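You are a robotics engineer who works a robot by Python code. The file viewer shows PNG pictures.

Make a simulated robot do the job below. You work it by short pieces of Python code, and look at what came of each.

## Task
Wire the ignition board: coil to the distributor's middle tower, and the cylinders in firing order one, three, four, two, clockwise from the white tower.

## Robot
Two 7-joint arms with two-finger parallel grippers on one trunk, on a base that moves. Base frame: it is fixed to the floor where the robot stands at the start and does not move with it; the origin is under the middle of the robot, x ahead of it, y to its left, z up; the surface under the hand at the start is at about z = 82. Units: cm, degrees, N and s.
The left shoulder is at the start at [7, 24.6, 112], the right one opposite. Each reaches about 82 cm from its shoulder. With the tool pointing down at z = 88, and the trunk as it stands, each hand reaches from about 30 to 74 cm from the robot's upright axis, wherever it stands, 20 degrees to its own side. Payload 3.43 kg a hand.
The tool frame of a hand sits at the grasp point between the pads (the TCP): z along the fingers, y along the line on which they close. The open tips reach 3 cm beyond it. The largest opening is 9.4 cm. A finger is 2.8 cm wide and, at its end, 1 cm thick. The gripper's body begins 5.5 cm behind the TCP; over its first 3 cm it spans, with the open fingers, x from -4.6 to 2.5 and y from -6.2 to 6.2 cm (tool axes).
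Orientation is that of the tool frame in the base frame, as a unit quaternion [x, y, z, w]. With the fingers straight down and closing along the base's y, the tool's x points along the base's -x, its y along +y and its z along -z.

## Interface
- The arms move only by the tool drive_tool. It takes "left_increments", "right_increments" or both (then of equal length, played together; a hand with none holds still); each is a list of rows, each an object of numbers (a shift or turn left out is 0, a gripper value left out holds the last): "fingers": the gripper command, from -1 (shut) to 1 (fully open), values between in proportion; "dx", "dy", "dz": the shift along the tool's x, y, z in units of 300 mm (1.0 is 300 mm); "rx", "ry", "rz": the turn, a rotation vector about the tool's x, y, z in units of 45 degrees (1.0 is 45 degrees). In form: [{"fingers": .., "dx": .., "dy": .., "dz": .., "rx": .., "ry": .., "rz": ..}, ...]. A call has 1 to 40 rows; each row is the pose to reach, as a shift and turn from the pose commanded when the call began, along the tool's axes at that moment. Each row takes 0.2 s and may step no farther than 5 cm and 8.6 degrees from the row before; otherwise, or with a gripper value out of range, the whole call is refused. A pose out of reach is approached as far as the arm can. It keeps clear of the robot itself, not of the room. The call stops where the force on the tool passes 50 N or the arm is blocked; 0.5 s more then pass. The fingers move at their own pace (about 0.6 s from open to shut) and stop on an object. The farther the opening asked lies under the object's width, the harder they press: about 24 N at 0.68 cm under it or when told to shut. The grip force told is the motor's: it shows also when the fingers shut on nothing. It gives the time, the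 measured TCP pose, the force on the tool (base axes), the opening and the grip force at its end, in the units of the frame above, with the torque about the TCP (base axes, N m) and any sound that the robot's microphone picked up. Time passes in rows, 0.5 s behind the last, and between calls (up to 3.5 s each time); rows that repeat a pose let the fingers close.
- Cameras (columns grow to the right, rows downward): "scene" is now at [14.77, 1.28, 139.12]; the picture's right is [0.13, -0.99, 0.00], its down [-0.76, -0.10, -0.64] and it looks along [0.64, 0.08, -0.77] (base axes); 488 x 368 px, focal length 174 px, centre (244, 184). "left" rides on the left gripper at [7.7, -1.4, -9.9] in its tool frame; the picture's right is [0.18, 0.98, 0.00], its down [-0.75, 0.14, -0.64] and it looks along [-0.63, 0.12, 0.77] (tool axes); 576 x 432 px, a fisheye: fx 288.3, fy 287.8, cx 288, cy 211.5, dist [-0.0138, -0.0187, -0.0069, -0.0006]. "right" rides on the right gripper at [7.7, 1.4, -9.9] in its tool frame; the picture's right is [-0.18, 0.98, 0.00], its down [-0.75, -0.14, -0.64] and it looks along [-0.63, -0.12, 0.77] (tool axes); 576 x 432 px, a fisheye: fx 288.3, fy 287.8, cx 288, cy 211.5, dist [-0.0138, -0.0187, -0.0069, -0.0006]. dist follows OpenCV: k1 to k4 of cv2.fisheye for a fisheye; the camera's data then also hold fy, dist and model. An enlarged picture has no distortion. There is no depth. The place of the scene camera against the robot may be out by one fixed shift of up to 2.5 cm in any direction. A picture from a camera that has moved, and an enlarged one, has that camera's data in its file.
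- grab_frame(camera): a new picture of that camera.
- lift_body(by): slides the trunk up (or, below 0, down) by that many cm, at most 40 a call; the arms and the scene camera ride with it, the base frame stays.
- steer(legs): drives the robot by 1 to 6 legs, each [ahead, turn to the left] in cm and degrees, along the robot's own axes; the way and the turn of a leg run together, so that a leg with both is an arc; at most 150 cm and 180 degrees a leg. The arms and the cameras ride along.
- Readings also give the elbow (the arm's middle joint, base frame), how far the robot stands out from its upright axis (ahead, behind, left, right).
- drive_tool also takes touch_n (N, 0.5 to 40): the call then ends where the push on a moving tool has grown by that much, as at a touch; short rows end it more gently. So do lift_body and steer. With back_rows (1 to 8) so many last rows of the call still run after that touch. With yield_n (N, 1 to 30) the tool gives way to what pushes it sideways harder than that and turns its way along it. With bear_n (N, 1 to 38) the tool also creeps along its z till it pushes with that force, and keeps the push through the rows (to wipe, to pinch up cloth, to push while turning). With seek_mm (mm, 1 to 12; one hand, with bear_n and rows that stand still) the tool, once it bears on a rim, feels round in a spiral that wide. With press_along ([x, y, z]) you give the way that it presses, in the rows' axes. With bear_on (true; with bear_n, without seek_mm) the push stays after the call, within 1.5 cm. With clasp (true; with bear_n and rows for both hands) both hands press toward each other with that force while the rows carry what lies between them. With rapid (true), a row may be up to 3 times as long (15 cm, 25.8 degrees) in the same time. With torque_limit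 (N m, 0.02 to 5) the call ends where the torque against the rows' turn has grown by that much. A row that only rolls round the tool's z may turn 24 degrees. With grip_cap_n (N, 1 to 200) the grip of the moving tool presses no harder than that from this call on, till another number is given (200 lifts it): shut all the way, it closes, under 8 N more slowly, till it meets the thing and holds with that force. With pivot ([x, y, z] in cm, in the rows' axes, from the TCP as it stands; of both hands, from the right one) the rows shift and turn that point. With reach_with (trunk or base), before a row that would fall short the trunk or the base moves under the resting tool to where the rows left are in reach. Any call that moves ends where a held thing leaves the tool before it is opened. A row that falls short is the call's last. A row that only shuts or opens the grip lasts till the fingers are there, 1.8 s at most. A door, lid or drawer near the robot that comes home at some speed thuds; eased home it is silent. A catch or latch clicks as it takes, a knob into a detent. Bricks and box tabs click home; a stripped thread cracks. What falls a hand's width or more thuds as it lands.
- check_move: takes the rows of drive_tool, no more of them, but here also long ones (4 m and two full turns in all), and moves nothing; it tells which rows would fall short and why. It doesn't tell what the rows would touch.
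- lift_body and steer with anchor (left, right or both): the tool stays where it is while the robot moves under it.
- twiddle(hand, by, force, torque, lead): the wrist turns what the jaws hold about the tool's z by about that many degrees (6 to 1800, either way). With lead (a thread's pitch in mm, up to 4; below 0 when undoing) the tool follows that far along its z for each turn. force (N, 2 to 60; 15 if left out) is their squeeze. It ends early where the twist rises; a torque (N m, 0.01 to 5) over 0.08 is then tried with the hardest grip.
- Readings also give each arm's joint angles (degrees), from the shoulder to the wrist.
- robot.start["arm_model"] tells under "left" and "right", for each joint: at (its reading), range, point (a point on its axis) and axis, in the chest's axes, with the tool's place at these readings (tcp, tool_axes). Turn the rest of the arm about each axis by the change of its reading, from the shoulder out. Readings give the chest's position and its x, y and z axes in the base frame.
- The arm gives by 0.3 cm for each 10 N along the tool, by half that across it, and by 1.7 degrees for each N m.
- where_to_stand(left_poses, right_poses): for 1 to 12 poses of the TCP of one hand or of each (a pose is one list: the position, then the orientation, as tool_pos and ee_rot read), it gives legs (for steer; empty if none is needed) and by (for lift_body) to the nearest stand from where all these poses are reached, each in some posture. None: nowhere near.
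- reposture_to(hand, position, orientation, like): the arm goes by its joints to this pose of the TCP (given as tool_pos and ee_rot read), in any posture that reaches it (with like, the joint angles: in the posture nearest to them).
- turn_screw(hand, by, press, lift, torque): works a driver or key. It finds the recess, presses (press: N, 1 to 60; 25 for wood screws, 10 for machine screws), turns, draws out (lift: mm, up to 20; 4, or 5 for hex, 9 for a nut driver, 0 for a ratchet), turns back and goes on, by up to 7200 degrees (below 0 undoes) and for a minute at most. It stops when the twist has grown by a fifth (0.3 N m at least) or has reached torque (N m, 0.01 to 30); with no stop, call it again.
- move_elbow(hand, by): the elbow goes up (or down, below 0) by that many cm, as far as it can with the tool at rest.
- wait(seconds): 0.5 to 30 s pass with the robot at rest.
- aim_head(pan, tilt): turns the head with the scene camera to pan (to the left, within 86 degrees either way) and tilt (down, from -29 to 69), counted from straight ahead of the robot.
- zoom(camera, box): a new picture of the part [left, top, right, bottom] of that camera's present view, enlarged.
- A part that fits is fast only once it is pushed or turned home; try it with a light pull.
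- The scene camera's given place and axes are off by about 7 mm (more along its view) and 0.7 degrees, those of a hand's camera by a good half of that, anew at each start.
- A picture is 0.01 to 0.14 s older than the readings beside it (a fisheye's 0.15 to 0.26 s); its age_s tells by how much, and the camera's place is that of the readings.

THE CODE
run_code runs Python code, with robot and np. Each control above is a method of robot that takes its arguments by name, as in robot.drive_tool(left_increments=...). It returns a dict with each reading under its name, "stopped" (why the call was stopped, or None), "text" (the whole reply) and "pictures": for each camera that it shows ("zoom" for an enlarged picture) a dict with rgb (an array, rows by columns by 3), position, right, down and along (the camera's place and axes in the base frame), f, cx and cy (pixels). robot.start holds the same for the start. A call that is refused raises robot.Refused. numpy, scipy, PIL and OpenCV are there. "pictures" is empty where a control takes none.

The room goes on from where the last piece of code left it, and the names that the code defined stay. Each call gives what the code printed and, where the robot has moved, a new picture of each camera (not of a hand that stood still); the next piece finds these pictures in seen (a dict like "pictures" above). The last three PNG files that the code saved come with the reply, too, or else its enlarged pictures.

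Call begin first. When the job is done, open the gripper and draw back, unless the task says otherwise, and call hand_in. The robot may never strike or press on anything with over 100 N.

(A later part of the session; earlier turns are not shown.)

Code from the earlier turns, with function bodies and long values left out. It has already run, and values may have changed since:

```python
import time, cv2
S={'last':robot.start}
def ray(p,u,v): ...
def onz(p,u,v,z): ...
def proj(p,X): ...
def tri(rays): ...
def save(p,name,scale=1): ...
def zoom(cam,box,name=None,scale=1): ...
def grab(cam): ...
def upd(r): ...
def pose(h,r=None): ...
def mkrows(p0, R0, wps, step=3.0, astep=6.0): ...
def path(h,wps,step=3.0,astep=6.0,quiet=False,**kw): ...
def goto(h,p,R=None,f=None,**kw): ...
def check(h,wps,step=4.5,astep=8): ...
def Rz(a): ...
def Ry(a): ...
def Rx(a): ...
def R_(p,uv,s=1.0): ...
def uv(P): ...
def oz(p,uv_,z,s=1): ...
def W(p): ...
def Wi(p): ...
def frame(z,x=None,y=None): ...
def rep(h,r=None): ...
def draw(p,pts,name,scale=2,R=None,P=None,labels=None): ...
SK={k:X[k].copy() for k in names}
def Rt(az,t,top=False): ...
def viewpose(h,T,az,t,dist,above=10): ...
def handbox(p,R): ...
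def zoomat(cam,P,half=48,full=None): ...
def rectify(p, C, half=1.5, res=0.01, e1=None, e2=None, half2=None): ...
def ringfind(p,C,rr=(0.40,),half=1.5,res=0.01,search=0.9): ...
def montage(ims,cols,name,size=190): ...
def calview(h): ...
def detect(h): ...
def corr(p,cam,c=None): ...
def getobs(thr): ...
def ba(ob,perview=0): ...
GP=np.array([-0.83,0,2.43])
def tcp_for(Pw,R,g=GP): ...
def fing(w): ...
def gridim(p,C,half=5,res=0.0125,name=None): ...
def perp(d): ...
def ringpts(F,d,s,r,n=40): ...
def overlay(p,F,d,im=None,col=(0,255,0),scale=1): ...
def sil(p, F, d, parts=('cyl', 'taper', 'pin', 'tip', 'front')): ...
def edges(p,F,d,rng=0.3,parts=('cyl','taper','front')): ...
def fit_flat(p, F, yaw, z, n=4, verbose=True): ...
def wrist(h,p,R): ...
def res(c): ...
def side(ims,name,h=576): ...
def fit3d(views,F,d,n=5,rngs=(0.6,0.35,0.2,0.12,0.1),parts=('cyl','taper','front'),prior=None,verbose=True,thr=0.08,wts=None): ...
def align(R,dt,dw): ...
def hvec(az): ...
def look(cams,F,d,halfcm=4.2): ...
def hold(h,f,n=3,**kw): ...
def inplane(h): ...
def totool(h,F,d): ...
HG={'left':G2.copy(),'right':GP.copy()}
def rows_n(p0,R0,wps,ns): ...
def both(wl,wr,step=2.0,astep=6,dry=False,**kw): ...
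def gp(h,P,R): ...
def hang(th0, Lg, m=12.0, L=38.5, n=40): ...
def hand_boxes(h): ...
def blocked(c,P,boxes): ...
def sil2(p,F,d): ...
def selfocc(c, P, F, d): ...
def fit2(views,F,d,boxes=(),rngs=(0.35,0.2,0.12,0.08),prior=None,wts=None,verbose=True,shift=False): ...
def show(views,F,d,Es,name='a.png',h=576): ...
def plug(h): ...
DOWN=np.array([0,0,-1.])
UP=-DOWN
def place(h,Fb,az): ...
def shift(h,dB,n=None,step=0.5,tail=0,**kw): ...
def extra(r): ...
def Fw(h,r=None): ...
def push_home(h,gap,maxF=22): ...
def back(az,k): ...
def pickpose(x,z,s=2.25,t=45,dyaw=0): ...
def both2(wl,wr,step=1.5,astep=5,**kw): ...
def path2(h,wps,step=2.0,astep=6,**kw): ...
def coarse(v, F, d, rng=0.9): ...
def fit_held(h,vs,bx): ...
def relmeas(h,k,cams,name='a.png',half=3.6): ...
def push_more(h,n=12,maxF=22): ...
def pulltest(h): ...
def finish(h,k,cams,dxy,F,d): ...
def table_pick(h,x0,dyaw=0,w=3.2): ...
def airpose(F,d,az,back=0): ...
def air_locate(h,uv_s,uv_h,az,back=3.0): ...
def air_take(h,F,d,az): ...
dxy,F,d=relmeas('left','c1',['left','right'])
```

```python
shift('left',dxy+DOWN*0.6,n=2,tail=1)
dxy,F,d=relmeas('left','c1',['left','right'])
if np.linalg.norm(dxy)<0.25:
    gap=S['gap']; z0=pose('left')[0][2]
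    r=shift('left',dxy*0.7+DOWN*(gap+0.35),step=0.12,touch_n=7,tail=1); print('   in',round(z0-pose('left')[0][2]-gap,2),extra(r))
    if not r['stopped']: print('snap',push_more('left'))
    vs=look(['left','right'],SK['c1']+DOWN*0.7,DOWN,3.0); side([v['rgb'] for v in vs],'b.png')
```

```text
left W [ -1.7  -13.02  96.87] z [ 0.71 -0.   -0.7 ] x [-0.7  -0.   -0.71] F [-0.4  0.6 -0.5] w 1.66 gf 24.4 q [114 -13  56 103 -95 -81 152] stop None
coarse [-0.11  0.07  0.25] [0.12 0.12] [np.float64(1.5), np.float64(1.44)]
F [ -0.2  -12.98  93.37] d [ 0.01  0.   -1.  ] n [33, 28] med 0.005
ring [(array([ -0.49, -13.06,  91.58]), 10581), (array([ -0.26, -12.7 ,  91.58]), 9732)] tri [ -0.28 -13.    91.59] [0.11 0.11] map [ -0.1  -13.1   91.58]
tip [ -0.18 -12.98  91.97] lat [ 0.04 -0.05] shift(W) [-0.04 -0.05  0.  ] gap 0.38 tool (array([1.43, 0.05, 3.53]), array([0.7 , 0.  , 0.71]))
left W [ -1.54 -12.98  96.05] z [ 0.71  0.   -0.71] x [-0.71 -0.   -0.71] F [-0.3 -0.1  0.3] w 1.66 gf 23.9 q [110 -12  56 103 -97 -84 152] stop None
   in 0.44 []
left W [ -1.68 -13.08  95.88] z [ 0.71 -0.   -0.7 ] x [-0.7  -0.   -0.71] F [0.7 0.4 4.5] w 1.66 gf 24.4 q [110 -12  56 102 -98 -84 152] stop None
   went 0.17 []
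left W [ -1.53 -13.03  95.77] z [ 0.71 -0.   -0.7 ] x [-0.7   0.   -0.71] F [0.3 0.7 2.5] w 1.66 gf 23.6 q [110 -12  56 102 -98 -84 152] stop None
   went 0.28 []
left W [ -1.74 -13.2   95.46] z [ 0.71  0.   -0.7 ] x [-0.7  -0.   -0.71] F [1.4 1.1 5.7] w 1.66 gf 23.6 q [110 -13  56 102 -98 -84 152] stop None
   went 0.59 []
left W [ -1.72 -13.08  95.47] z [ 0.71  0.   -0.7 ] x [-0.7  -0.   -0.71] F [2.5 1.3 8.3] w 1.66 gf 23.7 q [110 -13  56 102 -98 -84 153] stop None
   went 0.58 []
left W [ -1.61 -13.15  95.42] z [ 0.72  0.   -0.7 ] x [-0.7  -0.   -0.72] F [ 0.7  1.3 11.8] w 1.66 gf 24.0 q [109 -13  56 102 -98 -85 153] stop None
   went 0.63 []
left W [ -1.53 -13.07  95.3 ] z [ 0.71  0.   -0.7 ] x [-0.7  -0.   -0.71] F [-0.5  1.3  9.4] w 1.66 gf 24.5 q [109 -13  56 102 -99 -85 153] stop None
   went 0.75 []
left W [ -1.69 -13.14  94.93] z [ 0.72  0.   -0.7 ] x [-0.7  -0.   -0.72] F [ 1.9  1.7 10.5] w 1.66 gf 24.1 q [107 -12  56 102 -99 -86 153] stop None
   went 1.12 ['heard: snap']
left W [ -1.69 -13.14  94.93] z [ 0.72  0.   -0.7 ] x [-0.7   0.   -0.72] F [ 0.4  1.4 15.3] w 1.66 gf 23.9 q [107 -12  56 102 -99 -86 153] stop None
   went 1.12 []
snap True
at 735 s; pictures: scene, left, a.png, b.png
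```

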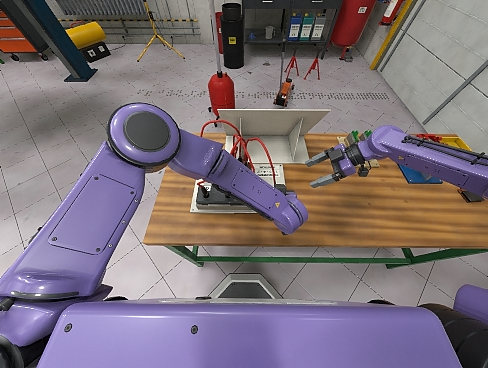

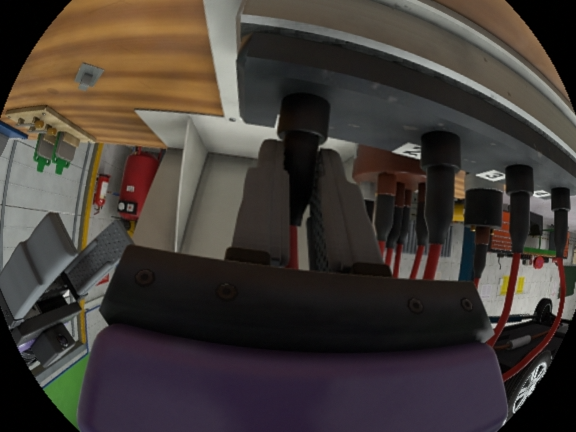

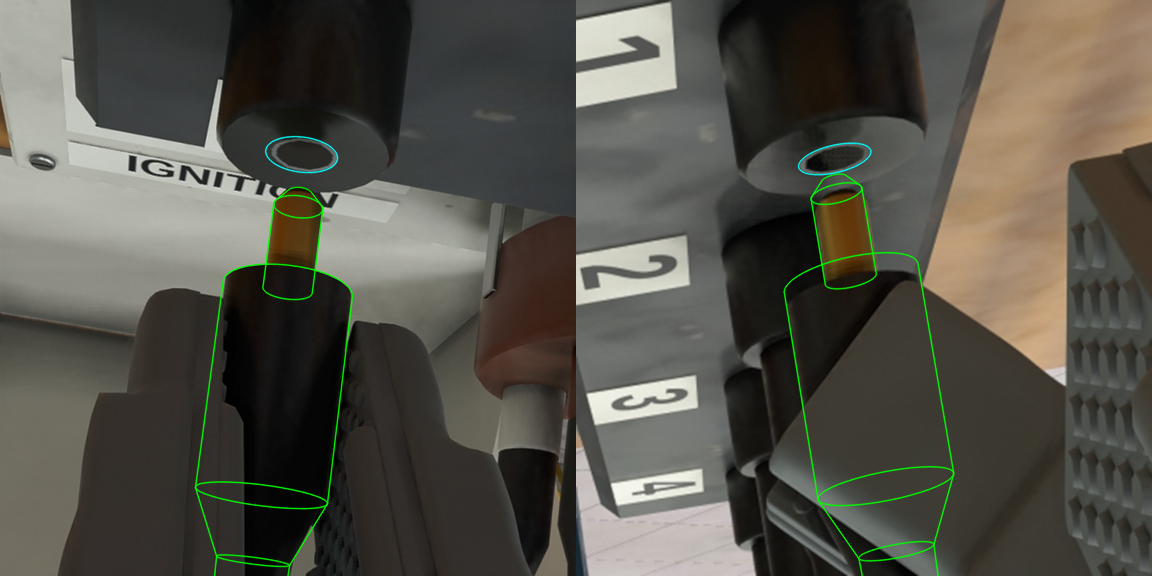

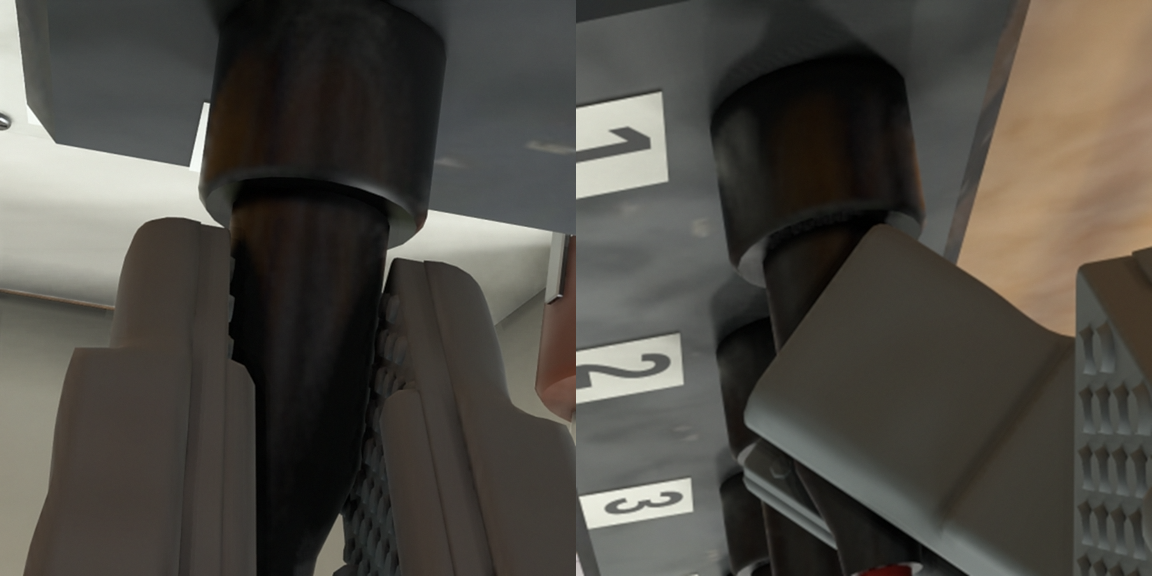

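```python
pulltest('left')
hold('left',fing(3.4),3)
HG['left']=GP.copy()
path2('left',[gp('left',[-6,-13,94.3],Rt(4,45)),gp('left',[-10,-12,94.5],Rt(10,45))+(1.0,),gp('left',[-10,-1,94.5],Rt(14,45))],step=1.2)
upd(robot.wait(seconds=3))
ims=[]
for cam,ks in(('left',['c1','c2','c3','c4','coil']),('right',['white','nr','cen','fl','nl'])):
    full=corr(grab(cam),cam)
    for k in ks:
        z=corr(zoomat(cam,SK[k]+UP*1.2,36,full),cam); im=np.ascontiguousarray(z['rgb'][::-1,::-1]); cv2.putText(im,k,(8,40),cv2.FONT_HERSHEY_SIMPLEX,1.3,(255,255,0),2); ims.append(im)
montage(ims,5,'a.png',290)
```

```text
left W [ -1.66 -13.14  94.94] z [ 0.71  0.   -0.7 ] x [-0.7   0.   -0.71] F [1.1 1.3 5.6] w 1.66 gf 24.0 q [107 -12  56 102 -99 -86 152] stop None
left W [ -1.63 -13.13  94.94] z [ 0.71  0.   -0.71] x [-0.71 -0.   -0.71] F [0.9 0.6 0. ] w 1.66 gf 23.8 q [108 -12  56 102 -99 -86 152] stop None
left W [ -1.66 -13.06  94.92] z [ 0.71  0.   -0.71] x [-0.71 -0.   -0.71] F [ 1.   0.8 -2.6] w 1.66 gf 24.2 q [108 -12  57 102 -99 -86 152] stop None
   pull -2.6 rose -0.01
left W [ -1.7  -13.07  94.9 ] z [ 0.71  0.   -0.7 ] x [-0.7   0.   -0.71] F [1.  0.6 7.8] w 1.66 gf 23.9 q [108 -12  56 102 -99 -86 153] stop None
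left W [ -1.69 -13.07  94.91] z [ 0.71 -0.   -0.7 ] x [-0.7   0.   -0.71] F [1.7 1.  1.9] w 1.66 gf 24.5 q [108 -12  56 102 -99 -86 153] stop None
left W [ -1.78 -13.17  94.92] z [ 0.71  0.   -0.71] x [-0.71  0.   -0.71] F [-0.5 -0.7  0.8] w 3.35 gf 0.0 q [108 -12  56 102 -99 -86 152] stop None
left W [-12.1   -0.45  95.62] z [ 0.69 -0.17 -0.71] x [-0.69  0.17 -0.71] F [ 0.6 -0.   0.8] w 9.38 gf 0.1 q [ 114    7   48  142 -118  -91  165] stop None
at 749 s; pictures: scene, left, a.png
```

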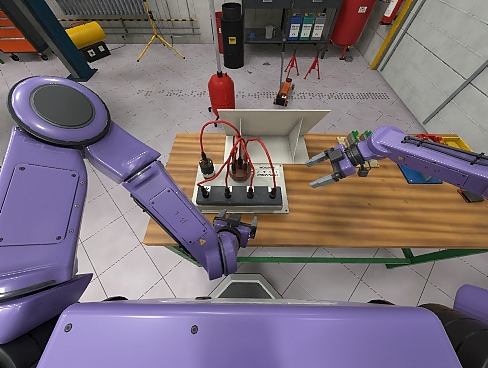

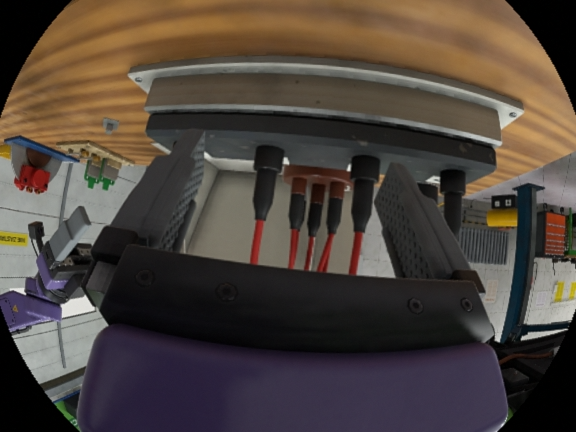

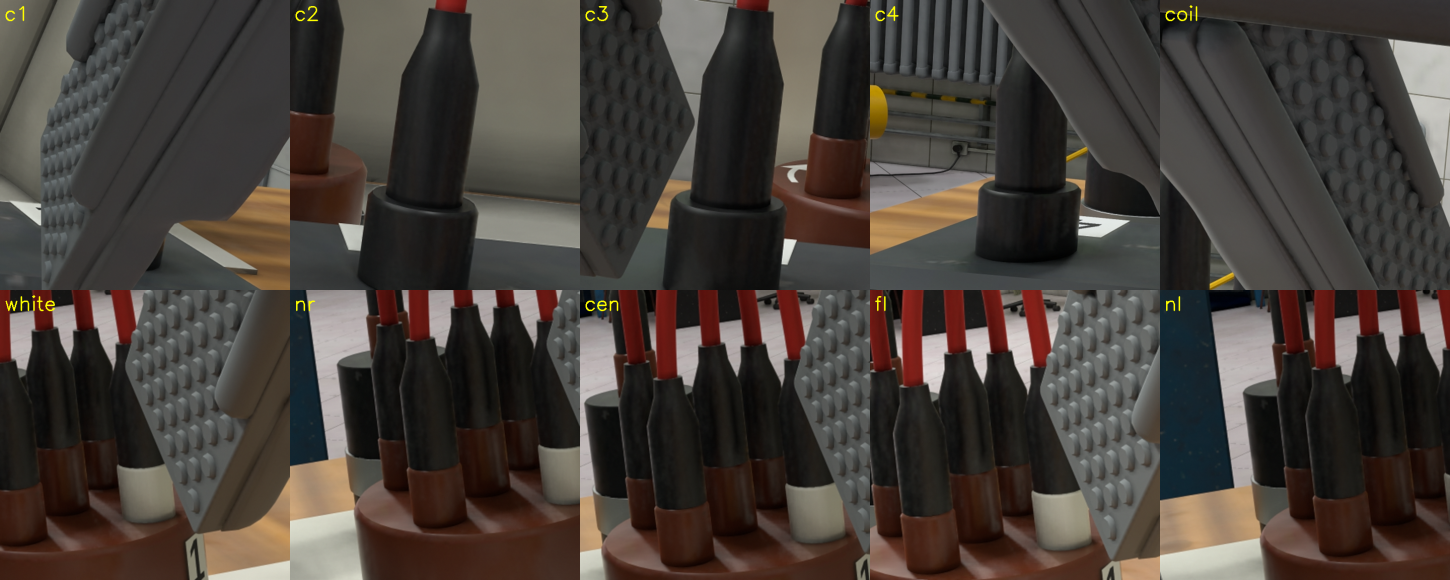

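```python
full=corr(grab('right'),'right'); z1=zoomat('right',SK['c1']+UP*1.2,36,full)
path2('left',[gp('left',[-11,-13,96],Rt(20,45)),gp('left',[-13,-16,104],Rt(50,42)),gp('left',[-12,-13,114],Rt(80,35)),gp('left',[-9,-4,122],Rt(90,30))],step=2)
path2('left',[gp('left',[-6,30,122],Rt(80,30)),gp('left',[4,34,104],Rt(70,42))],step=2.5)
full=corr(grab('left'),'left'); z2=zoomat('left',SK['coil']+UP*1.2,36,full)
side([np.ascontiguousarray(z['rgb'][::-1,::-1]) for z in(z1,z2)],'a.png',h=450)
path2('left',[gp('left',[-2,38,120],Rt(70,25))],step=2.5)
path2('right',[gp('right',[0,-36,106],Rt(-90,40)),gp('right',[-2,-46,120],Rt(-80,25))+(1.0,)],step=2.2)
upd(robot.wait(seconds=5))
zoom('scene',[170,100,330,220],'b.png',2)
zoom('scene',[280,100,488,256],'c.png',2);
```

```text
left W [ -9.05  -2.16 123.63] z [ 0.   -0.5  -0.87] x [ 0.01  0.87 -0.5 ] F [-0.2 -0.4 -0.3] w 9.38 gf 0.0 q [122  43  89 118 -29 -80   9] stop None
left W [  3.07  36.45 105.57] z [ 0.22 -0.63 -0.75] x [-0.26  0.7  -0.67] F [-0.3  0.2 -0.2] w 9.38 gf 0.1 q [112  88  64  97 -28 -80 -48] stop None
left W [ -2.86  39.57 121.62] z [ 0.15 -0.4  -0.9 ] x [-0.31  0.85 -0.43] F [ 0.1 -0.   0.5] w 9.38 gf 0.2 q [ 128   89   79  100  -18 -126   -6] stop None
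right W [ -2.17 -47.85 121.96] z [ 0.07  0.42 -0.91] x [-0.16 -0.89 -0.42] F [-1.1 -0.   0.5] w 9.39 gf 0.0 q [ 146   84   58   91  -12 -132  -18] stop None
at 770 s; pictures: scene, right, left, a.png, b.png, c.png
```

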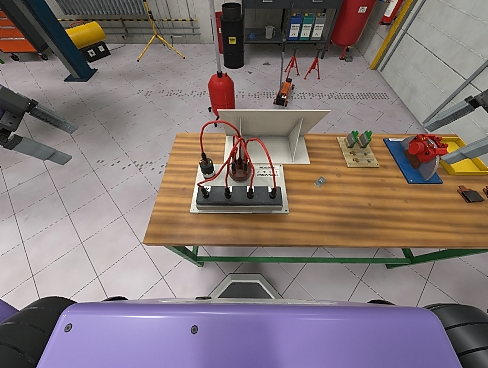

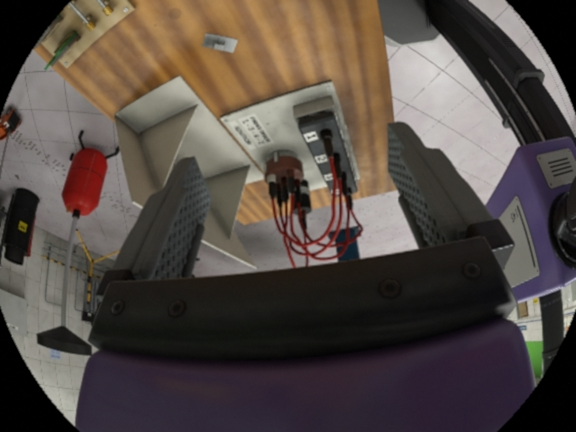

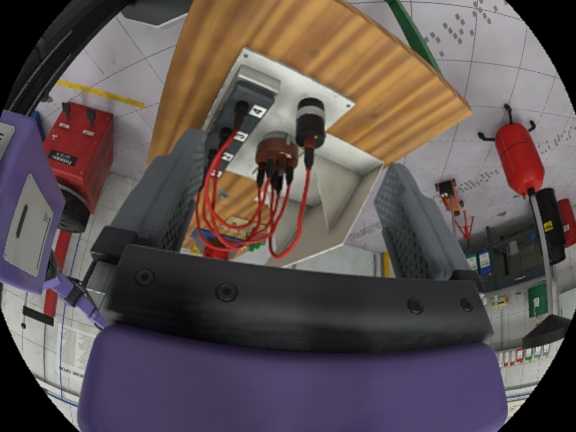

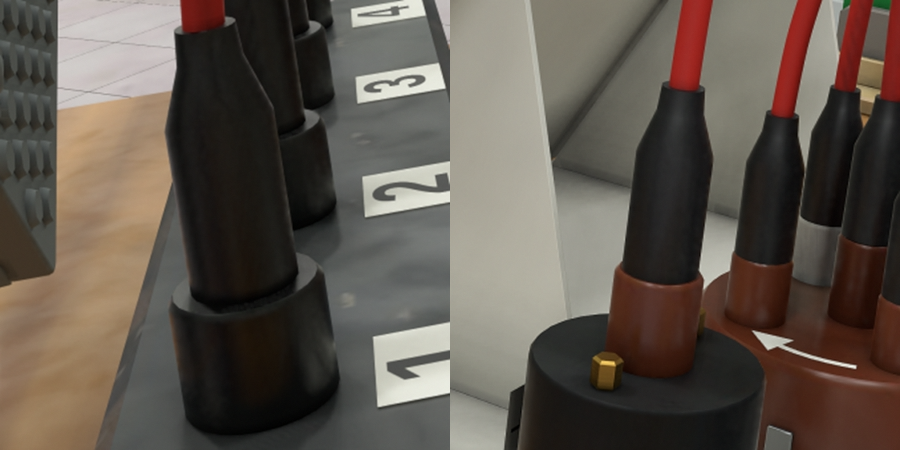

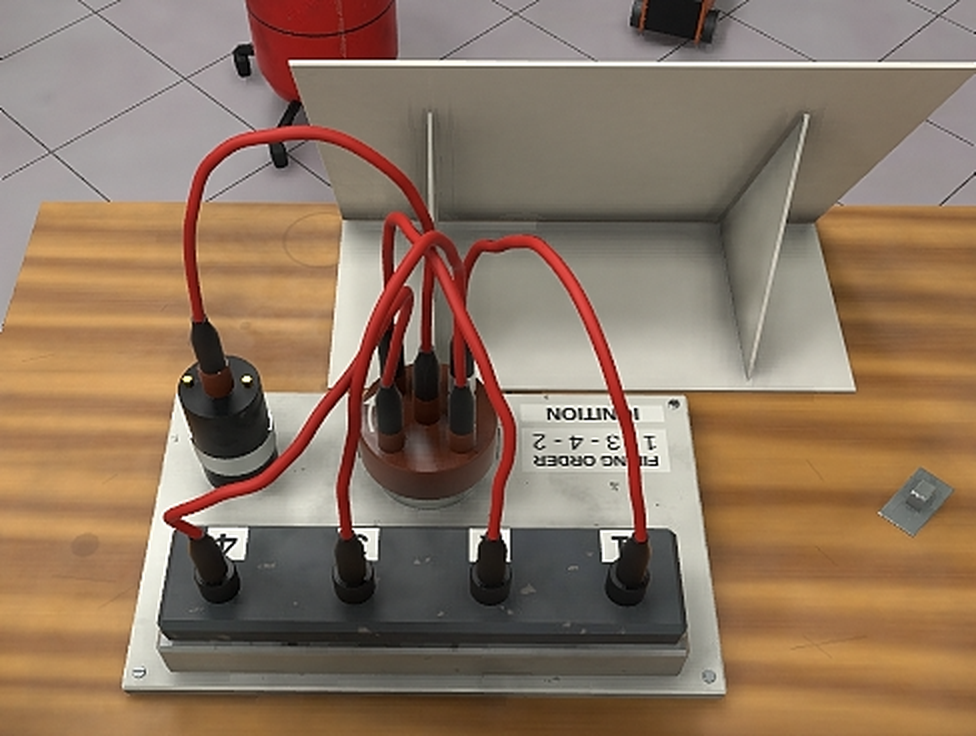

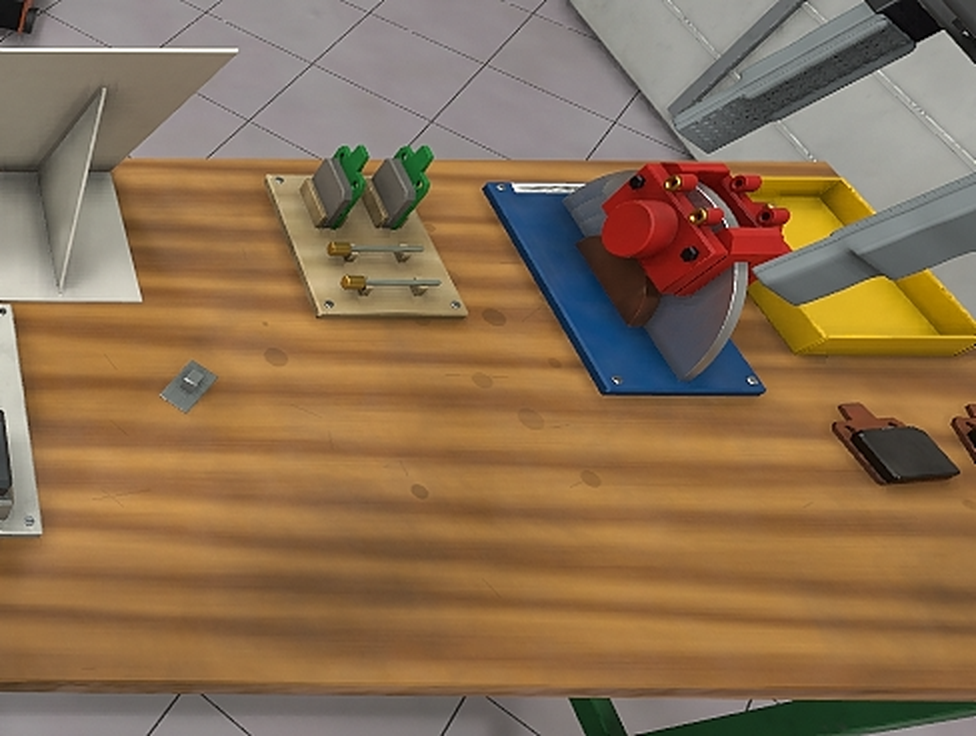

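Request:
hand_in()

```text
Handed in.
```

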